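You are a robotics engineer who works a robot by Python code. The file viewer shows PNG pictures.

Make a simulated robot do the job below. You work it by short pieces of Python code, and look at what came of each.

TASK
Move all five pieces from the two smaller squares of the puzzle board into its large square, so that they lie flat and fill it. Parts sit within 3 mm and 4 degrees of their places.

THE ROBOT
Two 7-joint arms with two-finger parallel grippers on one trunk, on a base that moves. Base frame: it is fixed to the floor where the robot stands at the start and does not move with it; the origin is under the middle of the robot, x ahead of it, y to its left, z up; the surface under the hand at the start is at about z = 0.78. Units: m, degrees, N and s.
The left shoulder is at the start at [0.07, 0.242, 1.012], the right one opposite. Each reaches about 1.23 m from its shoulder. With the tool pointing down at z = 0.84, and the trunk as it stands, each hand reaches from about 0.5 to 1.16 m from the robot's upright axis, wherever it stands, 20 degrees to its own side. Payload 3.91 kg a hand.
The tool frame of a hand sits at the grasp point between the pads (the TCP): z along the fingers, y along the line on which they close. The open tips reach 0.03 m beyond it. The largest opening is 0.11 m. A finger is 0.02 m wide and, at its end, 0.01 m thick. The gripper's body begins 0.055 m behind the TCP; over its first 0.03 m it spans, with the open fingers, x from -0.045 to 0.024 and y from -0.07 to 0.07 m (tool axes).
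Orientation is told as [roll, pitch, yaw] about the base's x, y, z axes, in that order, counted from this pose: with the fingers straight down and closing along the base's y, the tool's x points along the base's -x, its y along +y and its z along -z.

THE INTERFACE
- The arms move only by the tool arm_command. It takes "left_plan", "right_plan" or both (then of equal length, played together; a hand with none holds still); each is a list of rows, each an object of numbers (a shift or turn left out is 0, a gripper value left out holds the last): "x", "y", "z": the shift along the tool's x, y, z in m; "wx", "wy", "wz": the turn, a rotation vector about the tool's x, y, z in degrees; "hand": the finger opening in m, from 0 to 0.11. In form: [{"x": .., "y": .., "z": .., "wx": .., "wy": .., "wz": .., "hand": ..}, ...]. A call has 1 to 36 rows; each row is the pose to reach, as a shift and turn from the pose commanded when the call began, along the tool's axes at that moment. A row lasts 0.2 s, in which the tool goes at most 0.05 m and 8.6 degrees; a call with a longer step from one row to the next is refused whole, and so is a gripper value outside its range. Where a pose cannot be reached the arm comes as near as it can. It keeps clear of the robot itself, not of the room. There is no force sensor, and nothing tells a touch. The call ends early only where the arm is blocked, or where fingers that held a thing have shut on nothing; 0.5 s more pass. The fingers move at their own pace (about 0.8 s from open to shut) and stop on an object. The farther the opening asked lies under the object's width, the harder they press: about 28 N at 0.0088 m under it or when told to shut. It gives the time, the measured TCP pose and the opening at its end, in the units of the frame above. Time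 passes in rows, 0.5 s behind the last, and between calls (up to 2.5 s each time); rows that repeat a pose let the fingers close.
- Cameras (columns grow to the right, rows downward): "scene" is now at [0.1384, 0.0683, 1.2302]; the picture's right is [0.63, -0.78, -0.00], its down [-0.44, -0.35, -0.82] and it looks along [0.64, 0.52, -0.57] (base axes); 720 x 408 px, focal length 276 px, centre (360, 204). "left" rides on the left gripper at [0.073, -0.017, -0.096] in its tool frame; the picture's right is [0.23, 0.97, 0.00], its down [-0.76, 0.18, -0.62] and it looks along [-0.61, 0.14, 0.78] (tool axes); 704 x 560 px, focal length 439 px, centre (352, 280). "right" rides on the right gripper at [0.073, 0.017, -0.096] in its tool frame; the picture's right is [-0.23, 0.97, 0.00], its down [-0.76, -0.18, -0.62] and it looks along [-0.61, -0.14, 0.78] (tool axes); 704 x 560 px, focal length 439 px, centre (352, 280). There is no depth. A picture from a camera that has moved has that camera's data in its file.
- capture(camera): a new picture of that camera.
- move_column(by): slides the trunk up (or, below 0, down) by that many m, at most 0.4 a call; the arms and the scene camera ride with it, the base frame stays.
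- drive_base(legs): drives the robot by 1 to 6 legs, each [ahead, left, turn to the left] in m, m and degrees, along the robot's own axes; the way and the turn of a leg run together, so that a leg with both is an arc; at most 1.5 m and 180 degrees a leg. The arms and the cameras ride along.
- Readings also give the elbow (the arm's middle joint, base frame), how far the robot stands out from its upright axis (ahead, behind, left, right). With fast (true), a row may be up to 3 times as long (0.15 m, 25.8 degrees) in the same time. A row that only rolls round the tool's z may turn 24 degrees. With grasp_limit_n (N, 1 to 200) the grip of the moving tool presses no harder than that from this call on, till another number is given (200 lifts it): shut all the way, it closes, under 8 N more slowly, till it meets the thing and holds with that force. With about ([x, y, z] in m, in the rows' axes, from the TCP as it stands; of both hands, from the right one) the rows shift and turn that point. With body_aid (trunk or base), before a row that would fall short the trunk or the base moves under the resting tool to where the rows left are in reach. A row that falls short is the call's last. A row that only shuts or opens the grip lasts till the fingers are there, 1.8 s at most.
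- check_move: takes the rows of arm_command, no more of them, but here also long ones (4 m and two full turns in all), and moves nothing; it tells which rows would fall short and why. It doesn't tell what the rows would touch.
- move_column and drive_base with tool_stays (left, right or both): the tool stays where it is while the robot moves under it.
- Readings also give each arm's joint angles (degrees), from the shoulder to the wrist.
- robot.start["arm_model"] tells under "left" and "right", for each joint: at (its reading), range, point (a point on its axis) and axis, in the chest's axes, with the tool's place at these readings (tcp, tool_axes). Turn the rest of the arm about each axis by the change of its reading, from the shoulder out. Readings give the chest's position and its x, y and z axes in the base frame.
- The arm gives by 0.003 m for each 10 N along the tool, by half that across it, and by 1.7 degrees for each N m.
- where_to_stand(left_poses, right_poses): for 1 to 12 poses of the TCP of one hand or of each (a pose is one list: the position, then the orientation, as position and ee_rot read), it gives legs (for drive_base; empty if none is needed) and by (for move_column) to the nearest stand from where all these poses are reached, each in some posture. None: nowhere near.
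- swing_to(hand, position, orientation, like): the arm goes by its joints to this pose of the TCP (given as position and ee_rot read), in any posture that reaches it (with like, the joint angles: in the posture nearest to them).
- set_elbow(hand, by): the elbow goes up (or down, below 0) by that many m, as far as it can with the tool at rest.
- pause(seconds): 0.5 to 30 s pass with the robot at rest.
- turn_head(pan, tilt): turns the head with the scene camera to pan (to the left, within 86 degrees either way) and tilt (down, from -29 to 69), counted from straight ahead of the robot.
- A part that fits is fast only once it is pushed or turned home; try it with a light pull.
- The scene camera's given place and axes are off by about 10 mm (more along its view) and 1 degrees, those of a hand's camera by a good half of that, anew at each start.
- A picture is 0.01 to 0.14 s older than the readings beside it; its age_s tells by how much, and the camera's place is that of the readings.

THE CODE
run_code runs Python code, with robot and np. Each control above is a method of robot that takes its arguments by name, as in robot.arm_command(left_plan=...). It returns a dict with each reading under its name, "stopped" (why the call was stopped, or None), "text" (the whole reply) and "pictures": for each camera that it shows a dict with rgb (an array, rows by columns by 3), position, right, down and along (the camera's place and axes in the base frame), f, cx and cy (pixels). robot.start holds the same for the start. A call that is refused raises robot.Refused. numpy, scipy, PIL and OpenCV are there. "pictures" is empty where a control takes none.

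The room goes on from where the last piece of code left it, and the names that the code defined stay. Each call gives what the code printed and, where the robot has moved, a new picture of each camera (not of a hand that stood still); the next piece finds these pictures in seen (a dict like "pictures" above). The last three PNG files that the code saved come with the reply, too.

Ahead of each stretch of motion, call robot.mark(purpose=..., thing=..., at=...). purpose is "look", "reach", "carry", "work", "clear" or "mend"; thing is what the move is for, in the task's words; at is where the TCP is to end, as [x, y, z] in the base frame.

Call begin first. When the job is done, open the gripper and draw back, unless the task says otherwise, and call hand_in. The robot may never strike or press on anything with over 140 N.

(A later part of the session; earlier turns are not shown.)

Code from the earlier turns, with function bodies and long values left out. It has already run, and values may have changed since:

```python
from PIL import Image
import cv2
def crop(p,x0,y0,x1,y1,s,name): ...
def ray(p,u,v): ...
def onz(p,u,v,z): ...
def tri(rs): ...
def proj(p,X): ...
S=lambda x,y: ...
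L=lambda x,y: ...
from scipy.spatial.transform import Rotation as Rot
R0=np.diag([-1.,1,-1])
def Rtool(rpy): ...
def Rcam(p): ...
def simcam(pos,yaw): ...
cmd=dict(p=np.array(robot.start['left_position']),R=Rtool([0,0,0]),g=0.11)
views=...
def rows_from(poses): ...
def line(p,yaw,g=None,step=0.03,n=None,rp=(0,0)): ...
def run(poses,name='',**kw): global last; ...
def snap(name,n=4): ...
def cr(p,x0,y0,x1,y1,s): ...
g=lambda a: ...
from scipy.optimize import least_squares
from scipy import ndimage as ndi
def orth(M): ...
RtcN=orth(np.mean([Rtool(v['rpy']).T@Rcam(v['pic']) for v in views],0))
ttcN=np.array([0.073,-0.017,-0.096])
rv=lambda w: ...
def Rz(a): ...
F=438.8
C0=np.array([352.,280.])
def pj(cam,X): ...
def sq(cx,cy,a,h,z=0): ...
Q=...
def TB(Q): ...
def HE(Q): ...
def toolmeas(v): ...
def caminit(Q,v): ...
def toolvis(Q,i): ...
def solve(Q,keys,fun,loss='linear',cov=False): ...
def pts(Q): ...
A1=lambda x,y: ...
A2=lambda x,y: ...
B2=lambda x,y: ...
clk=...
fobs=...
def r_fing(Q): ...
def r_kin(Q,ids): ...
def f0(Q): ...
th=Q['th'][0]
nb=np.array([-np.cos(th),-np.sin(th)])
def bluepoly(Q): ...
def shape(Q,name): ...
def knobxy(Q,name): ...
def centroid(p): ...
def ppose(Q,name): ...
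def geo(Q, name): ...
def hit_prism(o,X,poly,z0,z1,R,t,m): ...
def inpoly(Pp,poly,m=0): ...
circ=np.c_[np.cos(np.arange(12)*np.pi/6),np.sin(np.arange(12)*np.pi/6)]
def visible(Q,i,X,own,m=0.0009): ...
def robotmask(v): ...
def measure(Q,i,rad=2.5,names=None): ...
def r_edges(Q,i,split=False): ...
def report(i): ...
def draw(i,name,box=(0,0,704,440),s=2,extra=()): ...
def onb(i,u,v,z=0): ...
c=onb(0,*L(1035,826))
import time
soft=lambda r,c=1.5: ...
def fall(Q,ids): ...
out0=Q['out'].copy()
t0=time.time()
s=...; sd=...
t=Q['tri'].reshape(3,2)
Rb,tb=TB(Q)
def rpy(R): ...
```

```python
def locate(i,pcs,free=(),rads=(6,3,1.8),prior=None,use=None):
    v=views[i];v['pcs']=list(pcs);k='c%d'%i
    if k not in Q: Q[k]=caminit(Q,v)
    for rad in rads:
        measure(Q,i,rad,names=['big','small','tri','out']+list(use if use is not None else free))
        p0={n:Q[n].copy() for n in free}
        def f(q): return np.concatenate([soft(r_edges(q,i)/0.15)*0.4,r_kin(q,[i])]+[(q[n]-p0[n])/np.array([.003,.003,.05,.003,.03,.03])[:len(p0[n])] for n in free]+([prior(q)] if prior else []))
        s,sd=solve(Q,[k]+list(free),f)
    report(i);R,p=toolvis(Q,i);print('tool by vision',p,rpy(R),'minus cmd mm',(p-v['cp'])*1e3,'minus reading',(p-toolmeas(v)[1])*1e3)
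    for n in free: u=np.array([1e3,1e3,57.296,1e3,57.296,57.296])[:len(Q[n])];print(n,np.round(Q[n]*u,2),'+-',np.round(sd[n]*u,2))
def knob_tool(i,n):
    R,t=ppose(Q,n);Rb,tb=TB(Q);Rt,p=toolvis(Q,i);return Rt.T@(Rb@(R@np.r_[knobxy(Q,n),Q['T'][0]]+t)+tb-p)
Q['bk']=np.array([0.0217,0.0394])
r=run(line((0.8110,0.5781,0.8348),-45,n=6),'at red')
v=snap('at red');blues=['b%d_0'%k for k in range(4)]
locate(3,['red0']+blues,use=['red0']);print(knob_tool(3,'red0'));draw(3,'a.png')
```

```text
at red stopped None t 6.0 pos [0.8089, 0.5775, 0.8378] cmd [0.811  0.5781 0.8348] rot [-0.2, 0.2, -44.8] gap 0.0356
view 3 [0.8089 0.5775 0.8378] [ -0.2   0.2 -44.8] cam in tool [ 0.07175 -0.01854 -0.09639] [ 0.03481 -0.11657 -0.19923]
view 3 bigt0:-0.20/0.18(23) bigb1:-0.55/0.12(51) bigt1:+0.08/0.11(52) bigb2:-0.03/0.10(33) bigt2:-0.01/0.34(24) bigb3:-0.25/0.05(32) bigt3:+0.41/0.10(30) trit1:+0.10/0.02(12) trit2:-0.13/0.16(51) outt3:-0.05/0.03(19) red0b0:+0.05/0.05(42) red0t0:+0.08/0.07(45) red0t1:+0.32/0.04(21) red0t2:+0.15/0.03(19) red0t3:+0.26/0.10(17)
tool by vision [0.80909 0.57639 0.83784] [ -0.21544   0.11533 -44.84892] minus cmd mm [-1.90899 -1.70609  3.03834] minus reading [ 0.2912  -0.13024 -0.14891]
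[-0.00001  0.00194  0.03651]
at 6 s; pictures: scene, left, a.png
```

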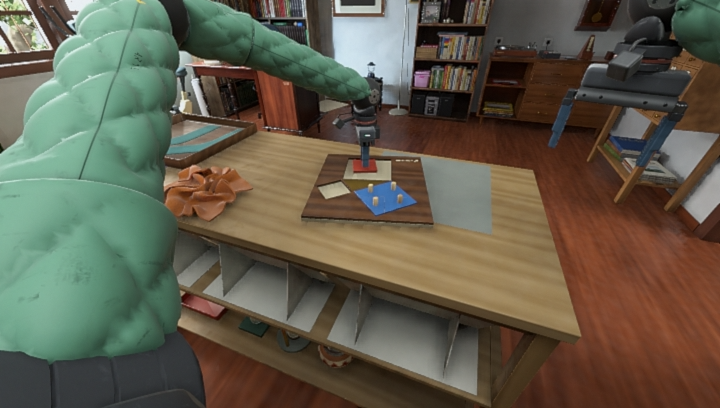

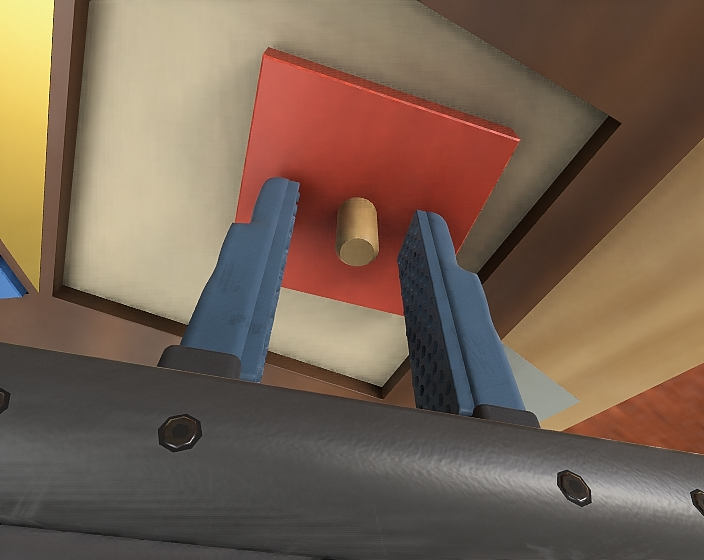

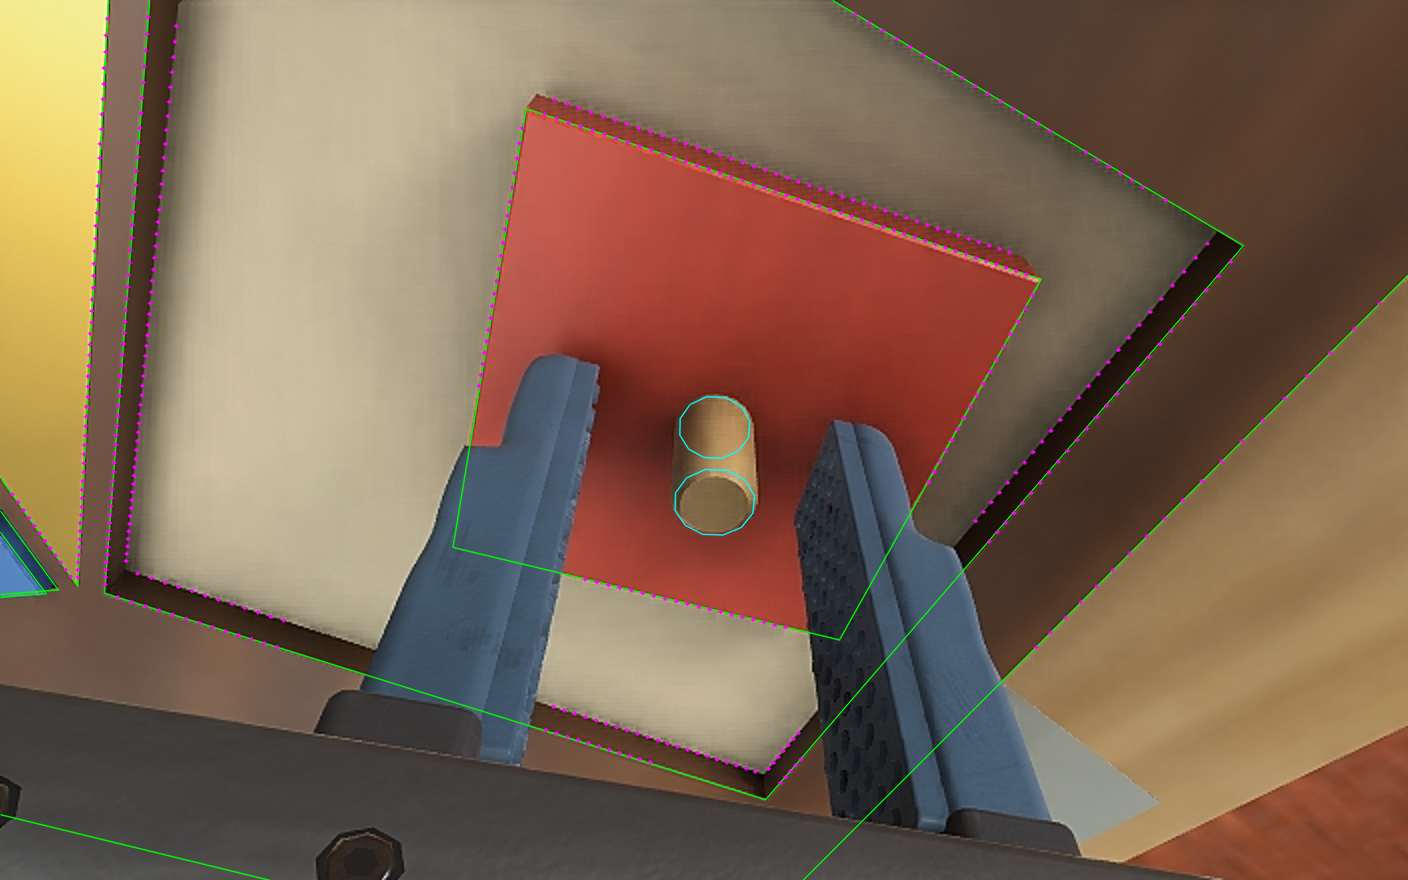

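```python
p=cmd['p']+cmd['R']@np.array([0,0.0019,0.0025])
r=run([(p,cmd['R'],0.024),(p,cmd['R'],0.0)],'grip red',grasp_limit_n=20)
v=snap('grip red');Q['red1']=np.r_[Q['red0'],0,0,0]
locate(4,['red1']+blues,free=['red1']);print(knob_tool(4,'red1'));draw(4,'a.png')
```

```text
grip red stopped None t 7.6 pos [0.8105, 0.5787, 0.8345] cmd [0.81234 0.57944 0.8323 ] rot [-0.2, 0.1, -44.9] gap 0.0118
view 4 [0.8105 0.5787 0.8345] [ -0.2   0.1 -44.9] cam in tool [ 0.07183 -0.01753 -0.09601] [ 0.07485 -0.18916 -0.24859]
view 4 bigt0:+0.01/0.13(20) bigb1:-0.61/0.13(51) bigt1:+0.11/0.15(52) bigb2:-0.01/0.06(28) bigt2:-0.00/0.08(26) bigb3:-0.31/0.07(31) bigt3:+0.31/0.03(32) trit1:+0.05/0.02(7) trit2:-0.26/0.21(51) outt3:-0.03/0.04(21) red1b0:-0.03/0.06(43) red1t0:+0.02/0.05(46) red1t1:+0.00/0.05(37) red1t2:-0.07/0.05(7) red1t3:+0.03/0.09(20)
tool by vision [0.81089 0.57855 0.83489] [ -0.22046   0.02575 -44.87151] minus cmd mm [-1.45143 -0.89482  2.58639] minus reading [0.14885 0.45864 0.36554]
red1 [17.97 13.47  8.58  0.47 -0.06  0.21] +- [0.04 0.04 0.04 0.06 0.08 0.17]
[-0.00024 -0.00009  0.03309]
at 8 s; pictures: scene, left, a.png
```

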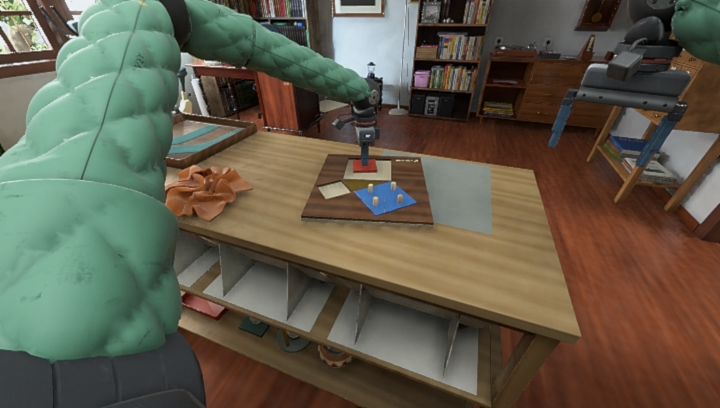

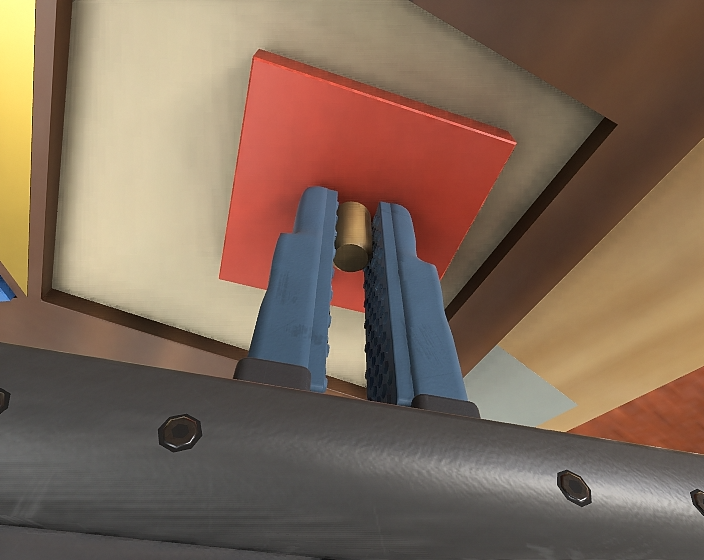

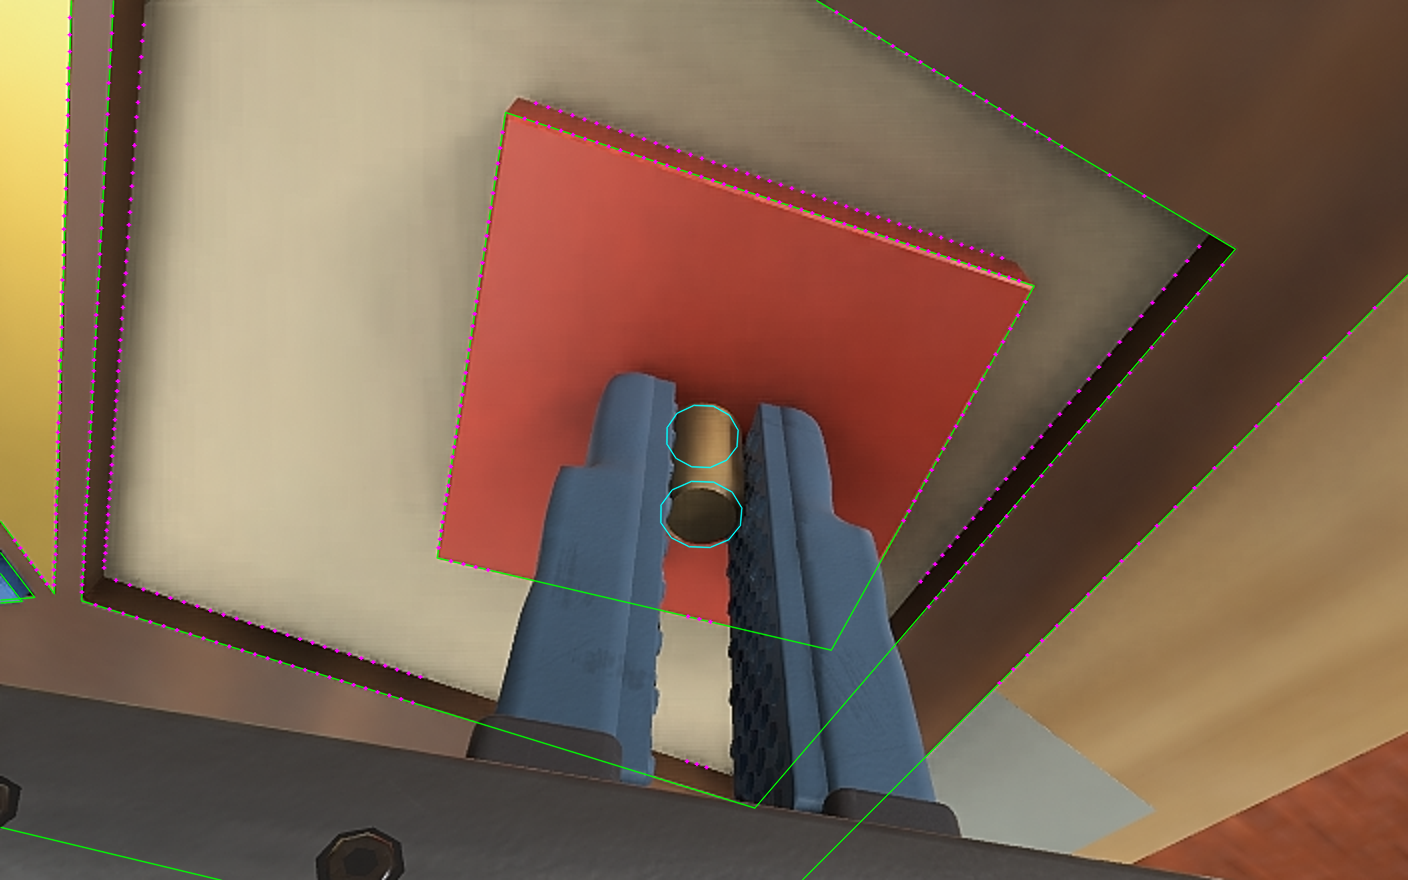

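```python
def goal_cmd(i,n,target,dz,level=True):
    # commanded tool pose that takes piece n (as seen in view i) to the target pose, dz over the floor
    Rb,tb=TB(Q);R,t=ppose(Q,n);Rt,p=toolvis(Q,i)
    if not level: 
        k=np.r_[knobxy(Q,n),0];t=t+R@k-Rz(Q[n][2])@k;R=Rz(Q[n][2])
    Rg=Rz(target[2]);tg=np.r_[target[:2],-Q['D'][0]+dz];dR=Rb@Rg@R.T@Rb.T
    pn=Rb@tg+tb+dR@(p-(Rb@t+tb))
    return cmd['p']+pn-p,dR@cmd['R']
def blend(p,R,n,lift=0,g=None):
    w=Rot.from_matrix(cmd['R'].T@R).as_rotvec();out=[]
    for i in range(1,n+1):
        t=i/n;s=3*t*t-2*t**3
        out.append((cmd['p']+s*(p-cmd['p'])+[0,0,lift*np.sin(np.pi*t)],cmd['R']@rv(s*w),g))
    return out
Q['red1']=Q['red1'][:3];locate(4,['red1']+blues,free=['red1'],rads=(2,))
p,R=goal_cmd(4,'red1',[0,0,Q['th'][0]],0.0025);print(p-cmd['p'],rpy(R))
robot.mark(purpose='carry',thing='red square piece',at=[0.8033,0.5571,0.8349])
r=run(blend(p,R,6,lift=0.006),'red over place')
v=snap('red over');Q['red2']=np.r_[0,0,Q['th'][0],0.0025,0,0]
locate(5,['red2']+blues,free=['red2']);print(knob_tool(5,'red2'));draw(5,'a.png')
```

```text
view 4 bigt0:-0.02/0.14(20) bigb1:-0.62/0.15(51) bigt1:+0.08/0.15(52) bigb2:-0.04/0.06(28) bigt2:-0.03/0.07(26) bigb3:-0.37/0.07(31) bigt3:+0.25/0.03(32) trit1:+0.06/0.02(7) trit2:-0.22/0.21(51) outt3:-0.15/0.03(21) red1b0:-0.02/0.07(43) red1t0:+0.02/0.06(46) red1t1:+0.11/0.08(37) red1t2:+0.71/0.18(7) red1t3:+0.55/0.09(20)
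tool by vision [0.81092 0.57856 0.83485] [ -0.24617   0.02627 -44.88318] minus cmd mm [-1.42286 -0.87858  2.55027] minus reading [0.17741 0.47489 0.32942]
red1 [17.99 13.36  8.61] +- [0.04 0.02 0.03]
[-0.00784 -0.02109  0.00251] [ -0.01254   0.00668 -21.83875]
red over place stopped None t 9.4 pos [0.803, 0.5579, 0.8384] cmd [0.8045  0.55835 0.83481] rot [-0.1, 0.0, -21.8] gap 0.0118
view 5 [0.803  0.5579 0.8384] [ -0.1   0.  -21.8] cam in tool [ 0.07043 -0.01714 -0.09587] [ 0.06316 -0.10325 -0.02076]
view 5 bigb0:-0.22/0.04(40) bigt0:+0.25/0.09(41) bigb1:-0.70/0.31(23) bigt1:+0.45/0.06(37) bigb2:+0.09/0.02(31) bigt2:-0.01/0.21(32) bigb3:-0.42/0.02(34) bigt3:+0.33/0.05(30) trit1:-0.25/0.02(10) trit2:+0.07/0.02(34) outt3:+0.02/0.08(18) red2b0:-0.00/0.05(43) red2t0:-0.01/0.09(46) red2t1:+0.02/0.10(37) red2t2:-0.01/0.03(7) red2t3:+0.00/0.11(20)
tool by vision [0.80405 0.55777 0.83821] [ -0.18032   0.04835 -21.84961] minus cmd mm [-0.44654 -0.57878  3.40064] minus reading [-0.08753  0.46905 -0.113  ]
red2 [ 0.98 -0.14 31.57  3.76 -0.08  0.24] +- [0.03 0.03 0.05 0.07 0.09 0.17]
[-0.00025 -0.00007  0.03311]
at 9 s; pictures: scene, left, a.png
```

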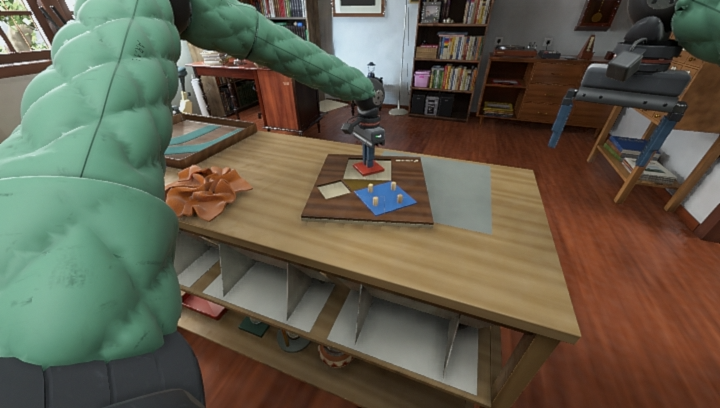

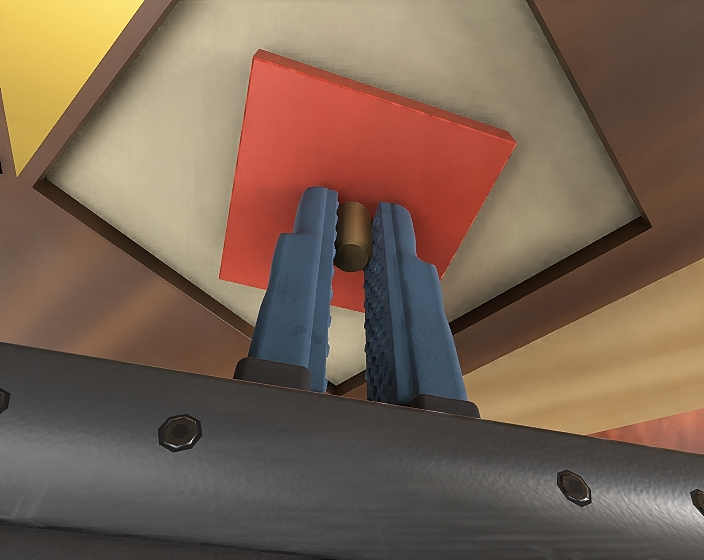

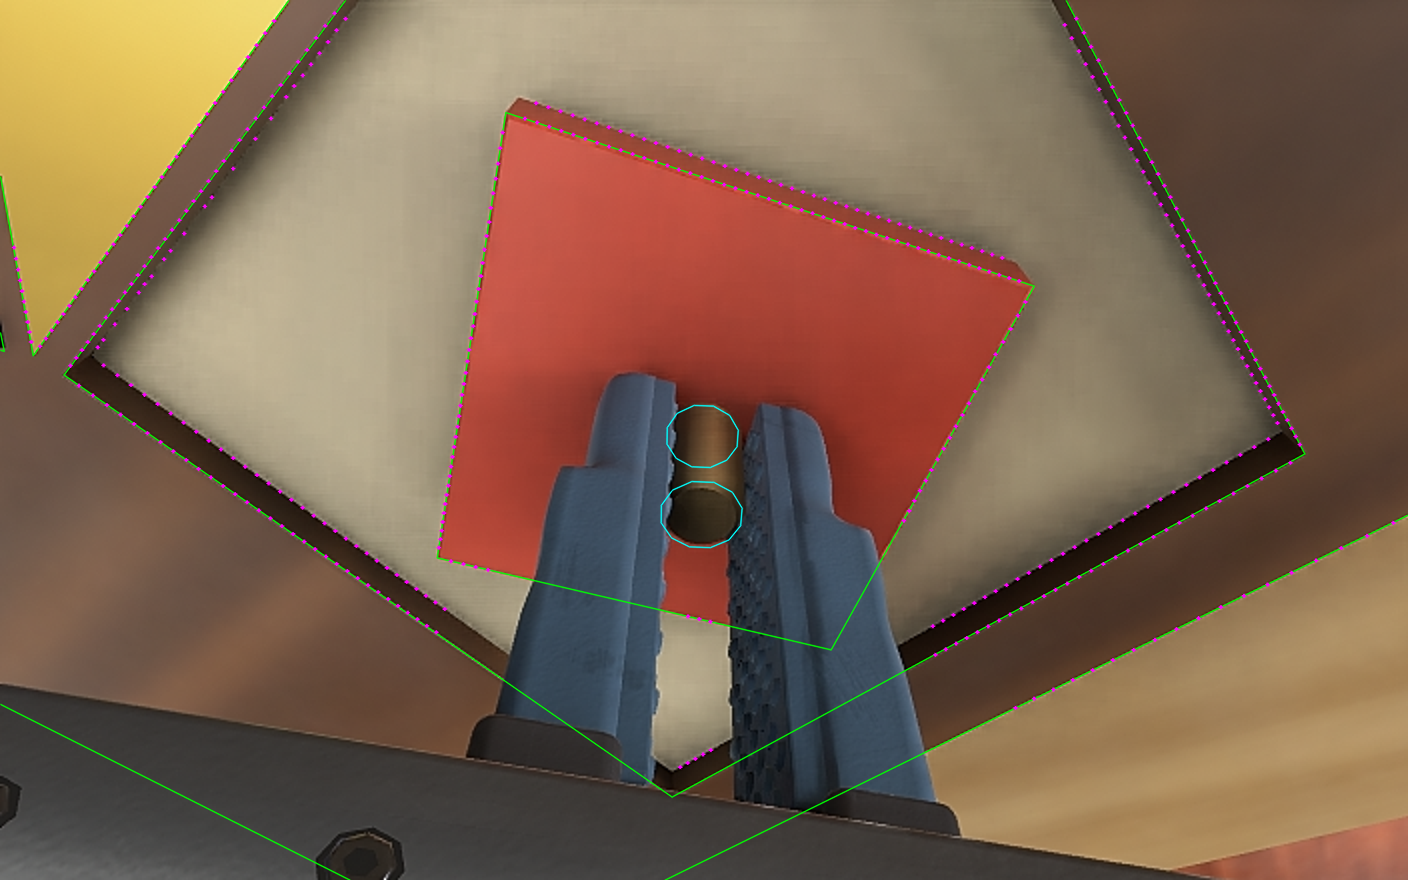

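```python
Q['ex']=np.zeros(6)  # pocket chamfer, triangle z, piece bottom z, piece chamfer, rim z, bright bias px
Q['in']=np.zeros(2)  # focal change, k1
def r_edges(Q,i,split=False):
    cam=Q['c%d'%i];Rc=rv(cam[3:]);ca={};o=[];ob=views[i]['obs'];ex=Q['ex']
    for nm,lv,j,uv,nn in ob:
        if nm not in ca: ca[nm]=geo(Q,nm)
        p=ca[nm][lv];A,B=p[j],p[(j+1)%len(p)];e=B-A;no=np.array([e[1],-e[0],0])/np.hypot(e[0],e[1]);w=1;bias=0;off=np.zeros(3)
        front=(cam[:3]-A)@no>0
        if nm in('big','small','mid'):
            if lv==0 and not front: off=no*ex[0];w=0.4
            else: bias=ex[5]
        elif nm=='tri': off[2]=ex[1];bias=ex[5]
        elif nm=='out': off[2]=ex[4];w=0.6
        elif lv==1: off[2]=ex[2]
        elif front: off=-no*ex[3];w=0.5
        d=(np.array([A,B])+off-cam[:3])@Rc;a,b=C0+F*d[:,:2]/d[:,2:3]
        if Q['in'].any(): x=(uv-C0)/F;uv=C0+F*x*(1+Q['in'][0]+Q['in'][1]*(x*x).sum(1))[:,None]
        t=(b-a)/np.hypot(*(b-a));n=np.array([t[1],-t[0]])
        r=(uv-a)@(n if n@nn>0 else -n)-bias;o.append(r if split else r*w)
    return o if split else np.concatenate(o)
base=['he','B','H','D','T','hr','small','th','tri','fing','out','ex']
def fall2(q,ids): return np.r_[fall(q,ids),q['ex']/[5e-4,5e-4,5e-4,5e-4,5e-4,0.3],q['in']/0.01]
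ids=range(6);U=np.array([1e3,1e3,57.296,1e3,57.296,57.296])
for extra in(['in'],[]):
    Q['in']=np.zeros(2)
    s,sd=solve(Q,base+extra+['red0','red1','red2']+['c%d'%i for i in ids],lambda q:fall2(q,ids))
    print('cost',s.cost)
    for k in base+extra: print(k,Q[k],sd[k])
    print(Q['red2']*U,np.degrees(Q['th']))
for i in ids: report(i)
t=Q['tri'].reshape(3,2)
for j in range(3): d=t[(j+1)%3]-t[j];print(np.hypot(*d),np.degrees(np.arctan2(d[1],d[0]))%90)
print(knob_tool(4,'red1'),knob_tool(5,'red2'))
```

```text
cost 92.08848785749309
he [-0.0013  -0.00003  0.0038   0.00779 -0.001   -0.01627] [0.00036 0.00029 0.00052 0.00158 0.00156 0.00176]
B [ 0.80323  0.55695  0.79909 -0.00045  0.00056  0.58313] [0.0005  0.00039 0.00074 0.00141 0.00147 0.00185]
H [0.07424] [0.00019]
D [0.00745] [0.00007]
T [0.01015] [0.00017]
hr [0.03875] [0.00011]
small [-0.13549  0.09089  0.03924] [0.00031 0.00023 0.0001 ]
th [0.55414] [0.00137]
tri [-0.07904  0.07385 -0.14548  0.03296 -0.07925 -0.07401] [0.00019 0.00024 0.00036 0.00017 0.00019 0.00021]
fing [0.00972 0.00076] [0.0001  0.00018]
out [-0.232    0.09979 -0.165    0.15154] [0.02    0.00032 0.02    0.02   ]
ex [0.00024 0.00042 0.00106 0.0001  0.00035 0.13739] [0.00004 0.0001  0.00016 0.00005 0.00024 0.05532]
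in [0.00217 0.00174] [0.00106 0.00131]
[ 0.78774  0.00477 31.53763  3.3715  -0.19332  0.13428] [31.75004]
cost 94.66705798497792
he [-0.00127  0.00004  0.00379  0.00818 -0.0011  -0.016  ] [0.00035 0.00029 0.00052 0.00157 0.00153 0.00175]
B [ 0.80334  0.55695  0.79898 -0.00051  0.00073  0.58306] [0.0005  0.00039 0.00073 0.00141 0.00147 0.00185]
H [0.07412] [0.00017]
D [0.00743] [0.00007]
T [0.01019] [0.00017]
hr [0.03868] [0.0001]
small [-0.13527  0.09077  0.03918] [0.0003  0.00022 0.0001 ]
th [0.55411] [0.00137]
tri [-0.07895  0.07373 -0.14524  0.03293 -0.0791  -0.07387] [0.00018 0.00024 0.00034 0.00017 0.00018 0.0002 ]
fing [0.00972 0.00076] [0.0001  0.00018]
out [-0.232    0.09962 -0.165    0.15154] [0.02    0.00031 0.02    0.02   ]
ex [0.00025 0.00042 0.00111 0.00008 0.00034 0.13853] [0.00004 0.00009 0.00015 0.00004 0.00024 0.05523]
[ 0.75219  0.0402  31.54273  3.37563 -0.1948   0.10722] [31.7484]
view 0 bigt0:-0.06/0.04(20) bigt1:+0.07/0.03(4) bigb2:+0.10/0.02(10) bigt2:-0.34/0.06(10) bigb3:-0.02/0.02(18) bigt3:+0.07/0.05(19) smallt0:+0.06/0.27(18) smallb1:+0.02/0.24(13) smallb2:+0.03/0.02(5) smallt2:-0.18/0.02(4) trit0:-0.14/0.03(4) trit2:-0.05/0.01(3) outt3:+0.01/0.05(27) red0b0:+0.08/0.04(11) red0t0:+0.16/0.06(11) red0b1:-0.07/0.20(10) red0t1:+0.04/0.11(10) red0t2:-0.03/0.04(11) red0t3:-0.03/0.06(9)
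view 1 bigt0:-0.03/0.04(31) bigt1:+0.01/0.39(29) bigb2:+0.09/0.03(27) bigt2:-0.37/0.07(27) bigb3:-0.04/0.04(24) bigt3:+0.07/0.06(25) smallb1:+0.00/0.11(19) smallt1:+0.12/0.09(19) smallb2:+0.07/0.05(21) smallt2:-0.14/0.06(22) smallt3:-0.05/0.07(21) trit0:+0.00/0.05(21) trit1:+0.05/0.10(11) trit2:-0.04/0.04(29) outt3:+0.06/0.05(31) red0b0:+0.08/0.05(16) red0t0:+0.11/0.04(16) red0b1:-0.15/0.10(10) red0t1:-0.03/0.18(14) red0t2:-0.03/0.06(14) red0t3:-0.07/0.06(13)
view 2 bigt0:+0.04/0.06(36) bigb1:+0.02/0.06(45) bigt1:-0.01/0.04(46) bigb2:+0.11/0.05(28) bigt2:-0.43/0.14(29) bigb3:-0.00/0.05(24) bigt3:+0.08/0.09(25) trit1:-0.00/0.06(48) trit2:+0.02/0.05(46) outt3:+0.01/0.04(32) red0b0:-0.05/0.04(30) red0t0:+0.01/0.05(31) red0t1:-0.03/0.07(15) red0t2:-0.08/0.03(16) red0t3:-0.06/0.05(14)
view 3 bigt0:+0.10/0.19(23) bigb1:-0.02/0.08(51) bigt1:+0.03/0.12(52) bigb2:+0.07/0.07(33) bigt2:-0.21/0.24(24) bigb3:-0.04/0.04(32) bigt3:+0.26/0.12(30) trit1:+0.02/0.02(12) trit2:+0.03/0.16(51) outt3:-0.04/0.04(19) red0b0:-0.02/0.05(42) red0t0:+0.00/0.07(45) red0t1:+0.02/0.04(21) red0t2:-0.07/0.04(19) red0t3:+0.04/0.11(17)
view 4 bigt0:+0.02/0.16(20) bigb1:-0.06/0.09(51) bigt1:+0.04/0.15(52) bigb2:+0.02/0.07(28) bigt2:-0.06/0.09(26) bigb3:-0.09/0.04(31) bigt3:+0.19/0.07(32) trit1:+0.02/0.02(7) trit2:-0.02/0.21(51) outt3:-0.11/0.07(21) red1b0:-0.01/0.07(43) red1t0:+0.01/0.06(46) red1t1:+0.03/0.07(37) red1t2:+0.33/0.15(7) red1t3:+0.11/0.09(20)
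view 5 bigb0:+0.06/0.06(40) bigt0:-0.28/0.07(41) bigb1:-0.19/0.31(23) bigt1:+0.16/0.06(37) bigb2:+0.14/0.11(31) bigt2:-0.32/0.11(32) bigb3:-0.10/0.04(34) bigt3:+0.41/0.05(30) trit1:-0.04/0.04(10) trit2:+0.00/0.05(34) outt3:+0.09/0.07(18) red2b0:+0.01/0.05(43) red2t0:-0.05/0.09(46) red2t1:+0.02/0.10(37) red2t2:+0.04/0.02(7) red2t3:-0.01/0.11(20)
0.07784584621327623 31.61409974860848
0.12561753002874126 31.769071427589765
0.14760366167358416 89.93939894924024
[-0.00013 -0.00013  0.03311] [-0.0001  -0.00007  0.03297]
at 9 s; pictures: none, as the robot has not moved
```

```python
p,R=goal_cmd(5,'red2',[0,0,Q['th'][0]],0.0001);print((p-cmd['p'])*1e3,rpy(R))
r=run(blend(p,R,3),'red down')
v=snap('red down');Q['red3']=np.r_[0,0,Q['th'][0],0.0,0,0]
locate(6,['red3']+blues,free=['red3']);print(knob_tool(6,'red3'))
```

```text
[-0.59361 -0.61759 -3.27445] [  0.1866    0.10579 -21.63284]
red down stopped None t 10.4 pos [0.8019, 0.5578, 0.835] cmd [0.80391 0.55773 0.83153] rot [-0.1, 0.0, -21.9] gap 0.0118
view 6 [0.8019 0.5578 0.835 ] [ -0.1   0.  -21.9] cam in tool [ 0.07145 -0.01682 -0.09537] [ 0.10074 -0.05647 -0.19436]
view 6 bigb0:+0.06/0.06(42) bigt0:-0.30/0.07(42) bigb1:-0.02/0.28(28) bigt1:+0.20/0.06(38) bigb2:+0.14/0.09(30) bigt2:-0.37/0.14(31) bigb3:-0.13/0.05(30) bigt3:+0.41/0.07(29) trit1:-0.01/0.03(9) trit2:+0.02/0.02(36) outt3:+0.09/0.07(18) red3b0:+0.01/0.03(43) red3t0:-0.04/0.08(46) red3t1:-0.00/0.10(37) red3t2:+0.03/0.02(7) red3t3:+0.00/0.12(20)
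tool by vision [0.80219 0.55714 0.83476] [ -0.04866   0.01232 -21.91045] minus cmd mm [-1.71865 -0.59708  3.22378] minus reading [-0.42768 -0.45091  0.10344]
red3 [-0.89  0.64 31.47  0.02 -0.09  0.03] +- [0.03 0.03 0.05 0.07 0.1  0.18]
[-0.0001  -0.00007  0.03299]
at 10 s; pictures: scene, left
```

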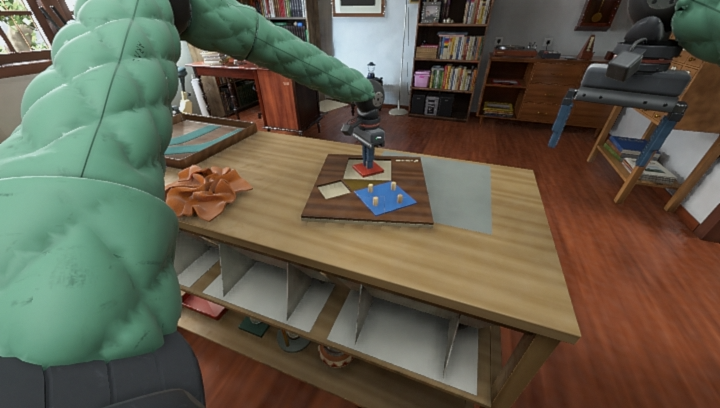

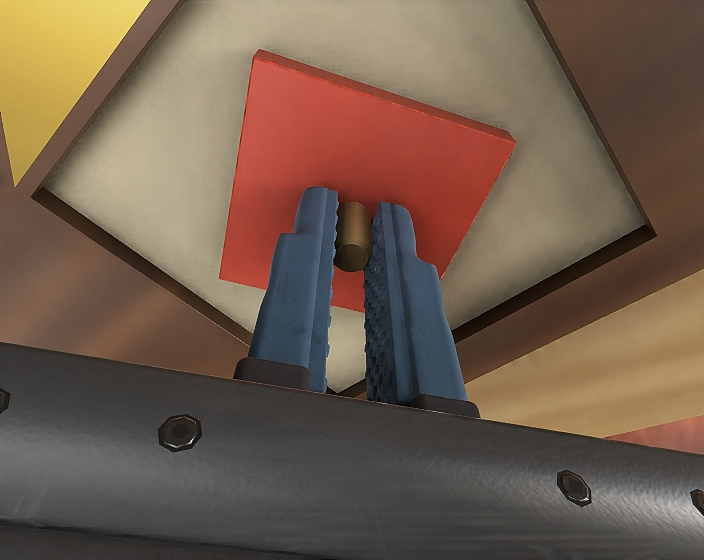

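```python
print(last['text'])
p,R=goal_cmd(6,'red3',[0,0,Q['th'][0]],0.0002,level=False);print((p-cmd['p'])*1e3,rpy(R))
r=run(blend(p,R,2),'red nudge');print(r['left_joint angles'],r['chest position'],r['chest axes'])
v=snap('red nudge');Q['red4']=np.r_[0,0,Q['th'][0],0.0,0,0]
locate(7,['red4']+blues,free=['red4']);print(knob_tool(7,'red4'))
```

```text
time: 10.4
left_position: [0.8019, 0.5578, 0.835]
left_ee_rot: [-0.1, 0.0, -21.9]
left_finger_gap: 0.0118
left_joint angles: [-44.3, 130.4, 21.2, 90.3, 120.9, -62.4, -6.1]
left_elbow: [0.3447, 0.6448, 1.2487]
right_position: [0.7388, 0.0345, 1.0493]
right_ee_rot: [-0.1, 0.1, 0.0]
right_finger_gap: 0.1102
right_joint angles: [92.9, 21.3, -67.9, 96.4, -84.9, 112.5, -103.5]
right_elbow: [0.5852, -0.4042, 1.0517]
left joints allow a turn about the tool's z of: [170.0, -190.0]
trunk travel left (down, up): [-0.457, 0.483]
robot x, y, heading: [0.0026, -0.0032, -0.2]
stands out: [0.864, 0.27, 0.742, 0.492]
chest position: [0.0098, 0.0031, 1.0117]
chest axes: [[0.9999, 0.0, -0.0102], [0.0, 1.0, -0.0031], [0.0102, 0.0031, 0.9999]]
head pan, tilt: [38.7, 34.1]
[ 1.09657 -0.0407   0.17546] [  0.1866    0.10603 -21.3579 ]
red nudge stopped None t 10.8 pos [0.8023, 0.5579, 0.835] cmd [0.805   0.55769 0.83171] rot [-0.1, 0.1, -21.4] gap 0.0118
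[-44.4, 130.5, 21.2, 90.2, 121.1, -62.4, -5.8] [0.0098, 0.003, 1.0117] [[0.9999, 0.0, -0.0101], [0.0, 1.0, -0.0031], [0.0101, 0.0031, 0.9999]]
view 7 [0.8023 0.5579 0.835 ] [ -0.1   0.1 -21.4] cam in tool [ 0.07126 -0.01664 -0.09535] [ 0.07201 -0.23167 -0.0919 ]
view 7 bigb0:+0.05/0.06(42) bigt0:-0.30/0.07(42) bigb1:-0.04/0.29(30) bigt1:+0.17/0.06(38) bigb2:+0.14/0.09(31) bigt2:-0.36/0.14(32) bigb3:-0.10/0.04(31) bigt3:+0.43/0.06(28) trit1:-0.04/0.04(8) trit2:+0.04/0.02(35) outt3:+0.11/0.07(17) red4b0:+0.02/0.02(43) red4t0:-0.04/0.08(46) red4t1:-0.00/0.11(37) red4t2:+0.03/0.02(7) red4t3:-0.01/0.14(20)
tool by vision [0.80255 0.55708 0.83475] [ -0.08706   0.03023 -21.42166] minus cmd mm [-2.45329 -0.61676  3.04419] minus reading [-0.65499 -0.61619  0.05503]
red4 [-0.65  0.38 31.95  0.01 -0.1   0.04] +- [0.03 0.03 0.05 0.07 0.1  0.18]
[-0.0001  -0.00008  0.03299]
at 11 s; pictures: scene
```

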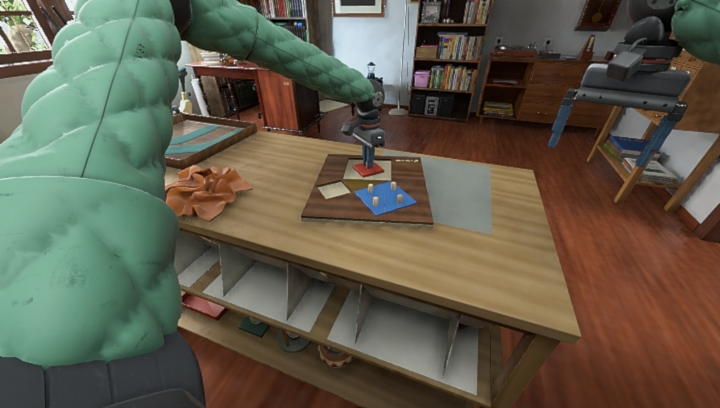

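```python
v=snap('red nudge b');Q['red5']=Q['red4'].copy()
locate(8,['red5']+blues,free=['red5']);print(knob_tool(8,'red5'))
```

```text
view 8 [0.8023 0.5579 0.835 ] [ -0.1   0.1 -21.4] cam in tool [ 0.07126 -0.01664 -0.09535] [ 0.07201 -0.23167 -0.0919 ]
view 8 bigb0:+0.05/0.06(42) bigt0:-0.31/0.07(42) bigb1:-0.05/0.29(29) bigt1:+0.18/0.06(38) bigb2:+0.14/0.09(31) bigt2:-0.36/0.14(32) bigb3:-0.11/0.04(31) bigt3:+0.43/0.06(28) trit1:-0.03/0.04(8) trit2:+0.03/0.02(35) outt3:+0.11/0.07(17) red5b0:+0.01/0.02(43) red5t0:-0.03/0.08(46) red5t1:-0.01/0.11(37) red5t2:+0.03/0.02(7) red5t3:+0.00/0.14(20)
tool by vision [0.80255 0.55708 0.83475] [ -0.08682   0.03053 -21.4217 ] minus cmd mm [-2.4536  -0.61757  3.04442] minus reading [-0.65529 -0.61701  0.05526]
red5 [-0.65  0.38 31.96  0.01 -0.1   0.03] +- [0.03 0.03 0.05 0.07 0.1  0.18]
[-0.00011 -0.00008  0.03299]
at 11 s; pictures: none, as the robot has not moved
```

```python
views.pop();del Q['c8']
p,R=goal_cmd(7,'red4',[0,0,Q['th'][0]+0.001],0.00005,level=False);print((p-cmd['p'])*1e3,rpy(R))
r=run(blend(p,R,2),'red nudge');print(r['left_joint angles'],r['chest position'])
v=snap('red nudge2');Q['red5']=np.r_[0,0,Q['th'][0],0.0,0,0]
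locate(8,['red5']+blues,free=['red5']);print(knob_tool(8,'red5'))
```

```text
[0.75063 0.04499 0.03487] [  0.1866    0.1059  -21.50676]
red nudge stopped None t 11.3 pos [0.8034, 0.5584, 0.8352] cmd [0.80575 0.55774 0.83175] rot [-0.1, 0.1, -21.4] gap 0.0118
[-44.5, 130.5, 21.3, 90.0, 121.1, -62.4, -5.9] [0.0097, 0.003, 1.0117]
view 8 [0.8034 0.5584 0.8352] [ -0.1   0.1 -21.4] cam in tool [ 0.07204 -0.01684 -0.09605] [ 0.06167 -0.17016 -0.09657]
view 8 bigb0:+0.06/0.06(41) bigt0:-0.29/0.07(42) bigb1:-0.08/0.29(31) bigt1:+0.19/0.07(37) bigb2:+0.13/0.10(32) bigt2:-0.39/0.12(33) bigb3:-0.11/0.04(32) bigt3:+0.43/0.06(29) trit1:-0.01/0.02(4) trit2:+0.04/0.03(34) outt3:+0.09/0.05(17) red5b0:+0.01/0.02(43) red5t0:-0.05/0.09(46) red5t1:+0.00/0.11(37) red5t2:+0.03/0.02(7) red5t3:+0.00/0.14(20)
tool by vision [0.80345 0.55773 0.83477] [ -0.10485   0.02667 -21.40804] minus cmd mm [-2.30178 -0.00852  3.02566] minus reading [-0.43061 -0.52787 -0.45982]
red5 [ 0.45  0.42 31.97  0.04 -0.11  0.05] +- [0.03 0.03 0.05 0.07 0.1  0.19]
[-0.00011 -0.00007  0.03299]
at 11 s; pictures: scene
```

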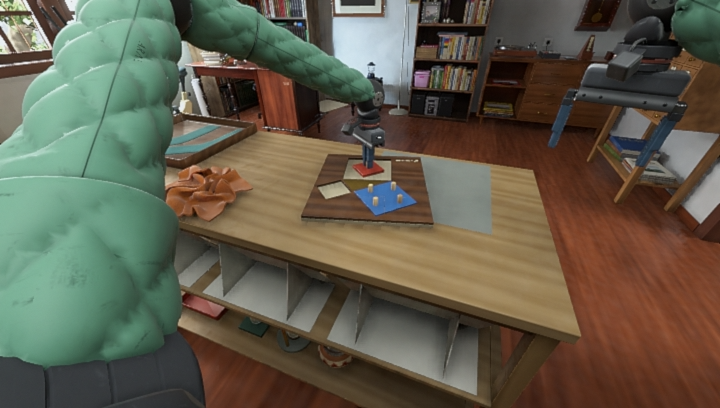

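```python
Image.fromarray(np.vstack([np.hstack([cr(views[i]['pic'],240,35,290,75,14),cr(views[i]['pic'],480,115,530,155,14)]) for i in(4,5)])).save('a.png')
Image.fromarray(np.hstack([cr(views[1]['pic'],305,205,345,245,12),cr(views[1]['pic'],380,245,420,285,12),cr(views[1]['pic'],260,265,300,305,12)])).save('b.png')
for i in range(9): R,p=toolvis(Q,i);print(i,p,rpy(R),(p-views[i]['cp'])*1e3,rpy(R)-rpy(views[i]['cR']))
```

```text
0 [0.54159 0.68327 1.06978] [-0.10258  0.08545  0.06356] [ 0.48749 -0.23483  0.57811] [-0.10258  0.08545  0.06356]
1 [0.67536 0.62338 0.97574] [ -0.12236  -0.03047 -27.85177] [ 0.35671 -1.61518  0.74421] [-0.12236 -0.03047  0.14823]
2 [0.79309 0.57923 0.89246] [ -0.25732   0.22834 -44.84524] [-1.90954 -0.77178  2.45957] [-0.25732  0.22834  0.15476]
3 [0.80898 0.57625 0.83782] [ -0.18884   0.15078 -44.81126] [-2.02153 -1.84711  3.01703] [-0.18884  0.15078  0.18874]
4 [0.8109  0.57841 0.83484] [ -0.25072   0.09975 -44.87102] [-1.44037 -1.03695  2.53587] [-0.25072  0.09975  0.12898]
5 [0.80388 0.55763 0.8381 ] [ -0.13891  -0.04763 -21.84832] [-0.61578 -0.72073  3.28646] [-0.12636 -0.05431 -0.00957]
6 [0.80219 0.55714 0.83476] [ -0.04866   0.01232 -21.91045] [-1.71865 -0.59708  3.22378] [-0.23525 -0.09347 -0.27762]
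7 [0.80255 0.55708 0.83475] [ -0.08706   0.03023 -21.42166] [-2.45329 -0.61676  3.04419] [-0.27365 -0.0758  -0.06377]
8 [0.80345 0.55773 0.83477] [ -0.10485   0.02667 -21.40804] [-2.30178 -0.00852  3.02566] [-0.29144 -0.07923  0.09872]
at 11 s; pictures: a.png, b.png
```

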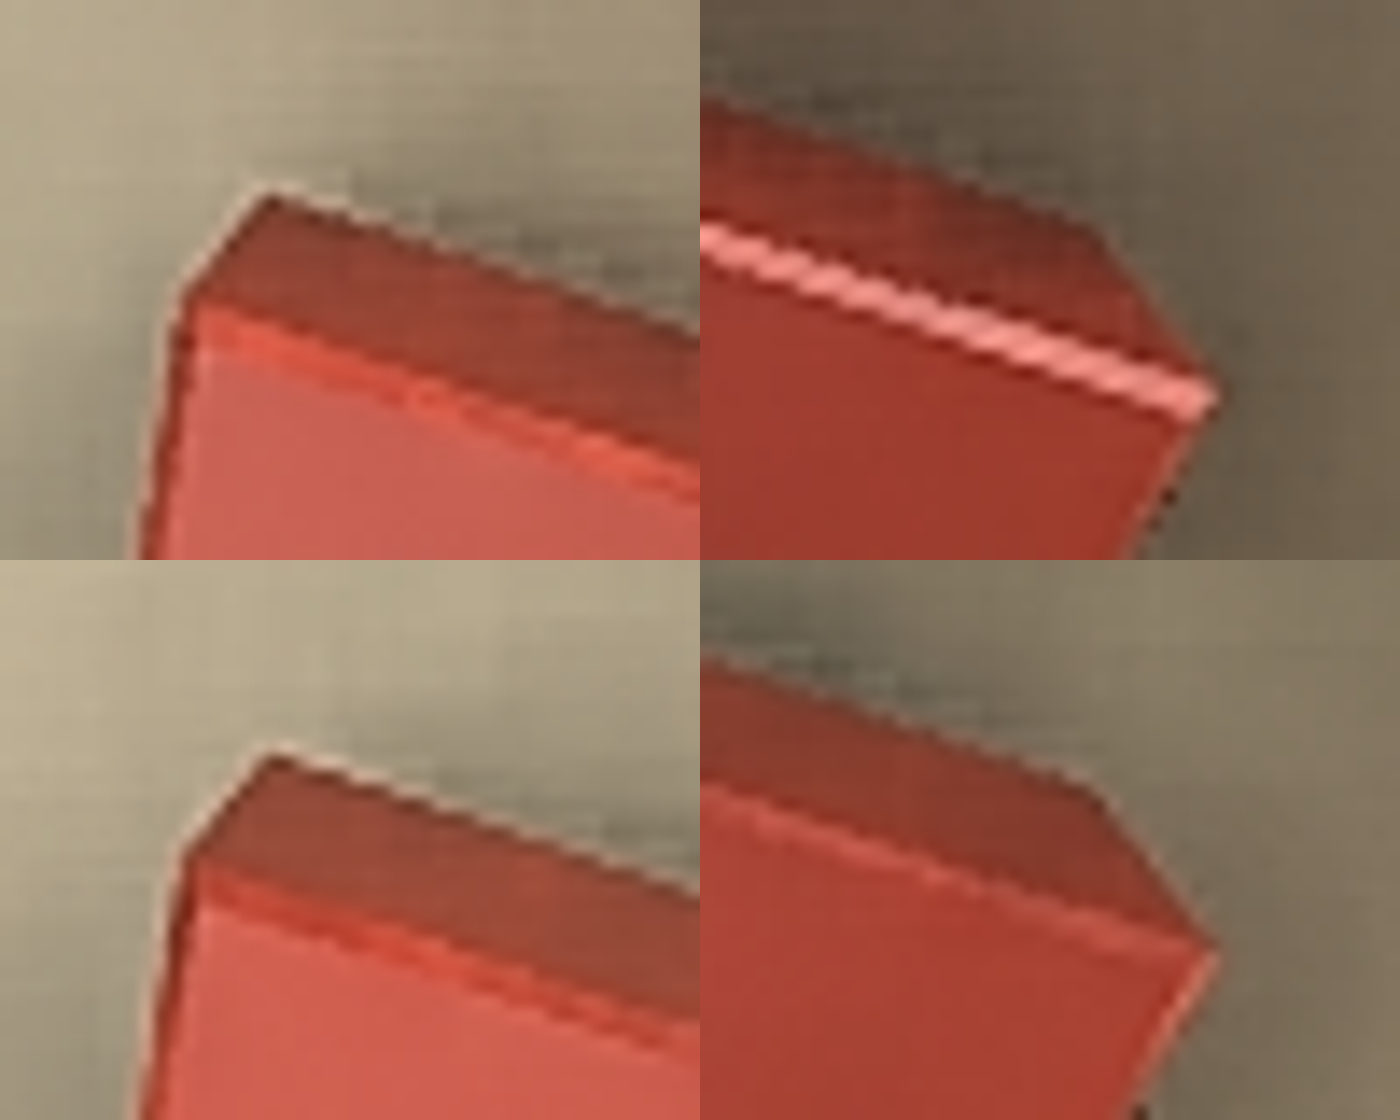

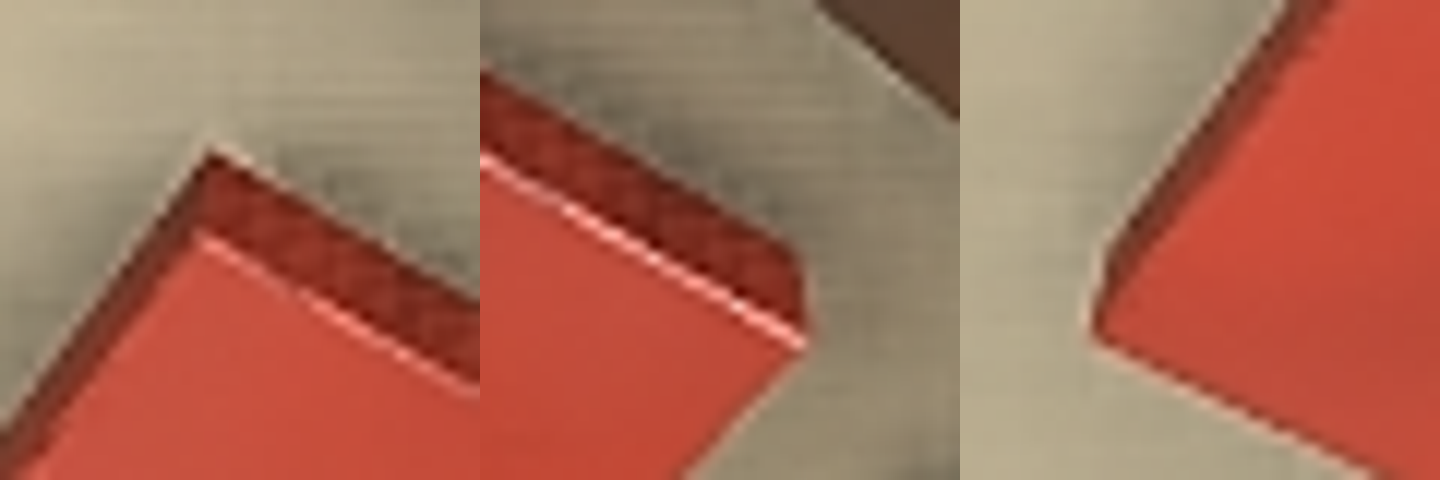

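```python
p,R=goal_cmd(8,'red5',[0,0,Q['red5'][2]-0.0015],0.00004,level=False);print((p-cmd['p'])*1e3,rpy(R))
r=run(blend(p,R,2),'red nudge');print(r['left_joint angles'],r['chest position'])
v=snap('red nudge3');Q['red6']=np.r_[0,0,Q['th'][0],0.0,0,0]
locate(9,['red6']+blues,free=['red6']);print(knob_tool(9,'red6'))
```

```text
[-0.14996 -0.59838  0.00413] [  0.1866    0.10582 -21.5927 ]
red nudge stopped None t 12.0 pos [0.8032, 0.5571, 0.8343] cmd [0.8056  0.55714 0.83175] rot [0.0, 0.1, -21.4] gap 0.0118
[-44.5, 130.6, 21.3, 90.2, 121.0, -62.3, -5.6] [0.0098, 0.003, 1.0117]
view 9 [0.8032 0.5571 0.8343] [  0.    0.1 -21.4] cam in tool [ 0.07266 -0.01756 -0.09587] [ 0.08471 -0.11654 -0.10499]
view 9 bigb0:+0.07/0.07(41) bigt0:-0.27/0.06(42) bigb1:-0.06/0.25(28) bigt1:+0.17/0.06(37) bigb2:+0.11/0.10(31) bigt2:-0.38/0.12(32) bigb3:-0.10/0.05(32) bigt3:+0.44/0.06(29) trit1:-0.02/0.03(8) trit2:+0.03/0.02(34) outt3:+0.09/0.08(18) red6b0:+0.01/0.02(43) red6t0:-0.03/0.09(46) red6t1:+0.01/0.10(37) red6t2:+0.02/0.01(7) red6t3:+0.01/0.16(20)
tool by vision [0.80363 0.55617 0.83471] [ -0.03499   0.02649 -21.41236] minus cmd mm [-1.97244 -0.96689  2.95786] minus reading [ 0.39224 -0.5645   0.48055]
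red6 [-0.2  -0.94 31.97 -0.03 -0.05 -0.04] +- [0.03 0.03 0.05 0.07 0.1  0.19]
[-0.0001  -0.00006  0.03299]
at 12 s; pictures: scene
```

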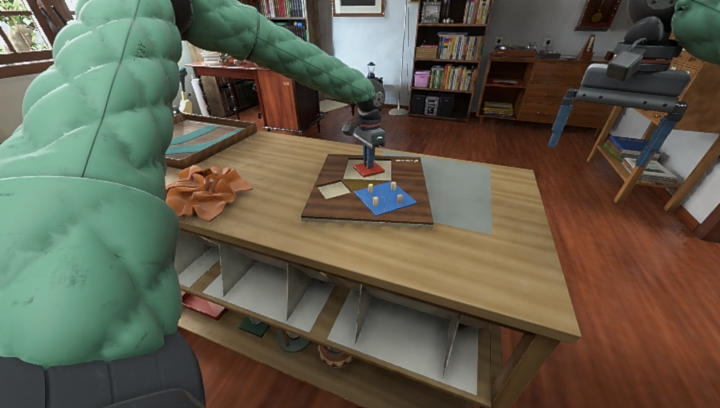

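```python
def offs(i): return toolvis(Q,i)[1]-views[i]['cp']
p,R=goal_cmd(9,'red6',[0,0,Q['red6'][2]],0.0,level=False)
p[:2]+=(offs(9)-np.mean([offs(i) for i in(6,7,8,9)],0))[:2];print((p-cmd['p'])*1e3)
r=run(blend(p,R,2),'red nudge');print(r['left_joint angles'],r['chest position'])
v=snap('red nudge4');Q['red7']=np.r_[0,0,Q['th'][0],0.0,0,0]
locate(10,['red7']+blues,free=['red7']);print(knob_tool(10,'red7'))
```

```text
[-0.21441  0.47541  0.02941]
red nudge stopped None t 12.7 pos [0.8044, 0.5568, 0.8357] cmd [0.80539 0.55762 0.83178] rot [-0.1, 0.1, -21.4] gap 0.0118
[-44.5, 130.5, 21.3, 90.2, 121.1, -62.4, -5.8] [0.0098, 0.003, 1.0117]
view 10 [0.8044 0.5568 0.8357] [ -0.1   0.1 -21.4] cam in tool [ 0.07273 -0.01754 -0.09404] [ 0.15268 -0.17811 -0.14936]
view 10 bigb0:+0.06/0.06(41) bigt0:-0.28/0.07(42) bigb1:-0.14/0.23(27) bigt1:+0.18/0.06(37) bigb2:+0.14/0.09(31) bigt2:-0.38/0.13(32) bigb3:-0.12/0.05(32) bigt3:+0.44/0.07(29) trit1:-0.01/0.03(9) trit2:+0.02/0.02(34) outt3:+0.09/0.07(18) red7b0:+0.01/0.02(43) red7t0:-0.03/0.08(46) red7t1:+0.01/0.10(37) red7t2:+0.02/0.01(7) red7t3:+0.01/0.16(20)
tool by vision [0.80339 0.55616 0.83474] [ -0.09561   0.04152 -21.41657] minus cmd mm [-1.99598 -1.4558   2.95927] minus reading [-1.03091 -0.27841  0.01145]
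red7 [-0.44 -0.83 31.96  0.   -0.06  0.02] +- [0.03 0.03 0.05 0.07 0.1  0.19]
[-0.0001  -0.00006  0.03299]
at 13 s; pictures: scene
```

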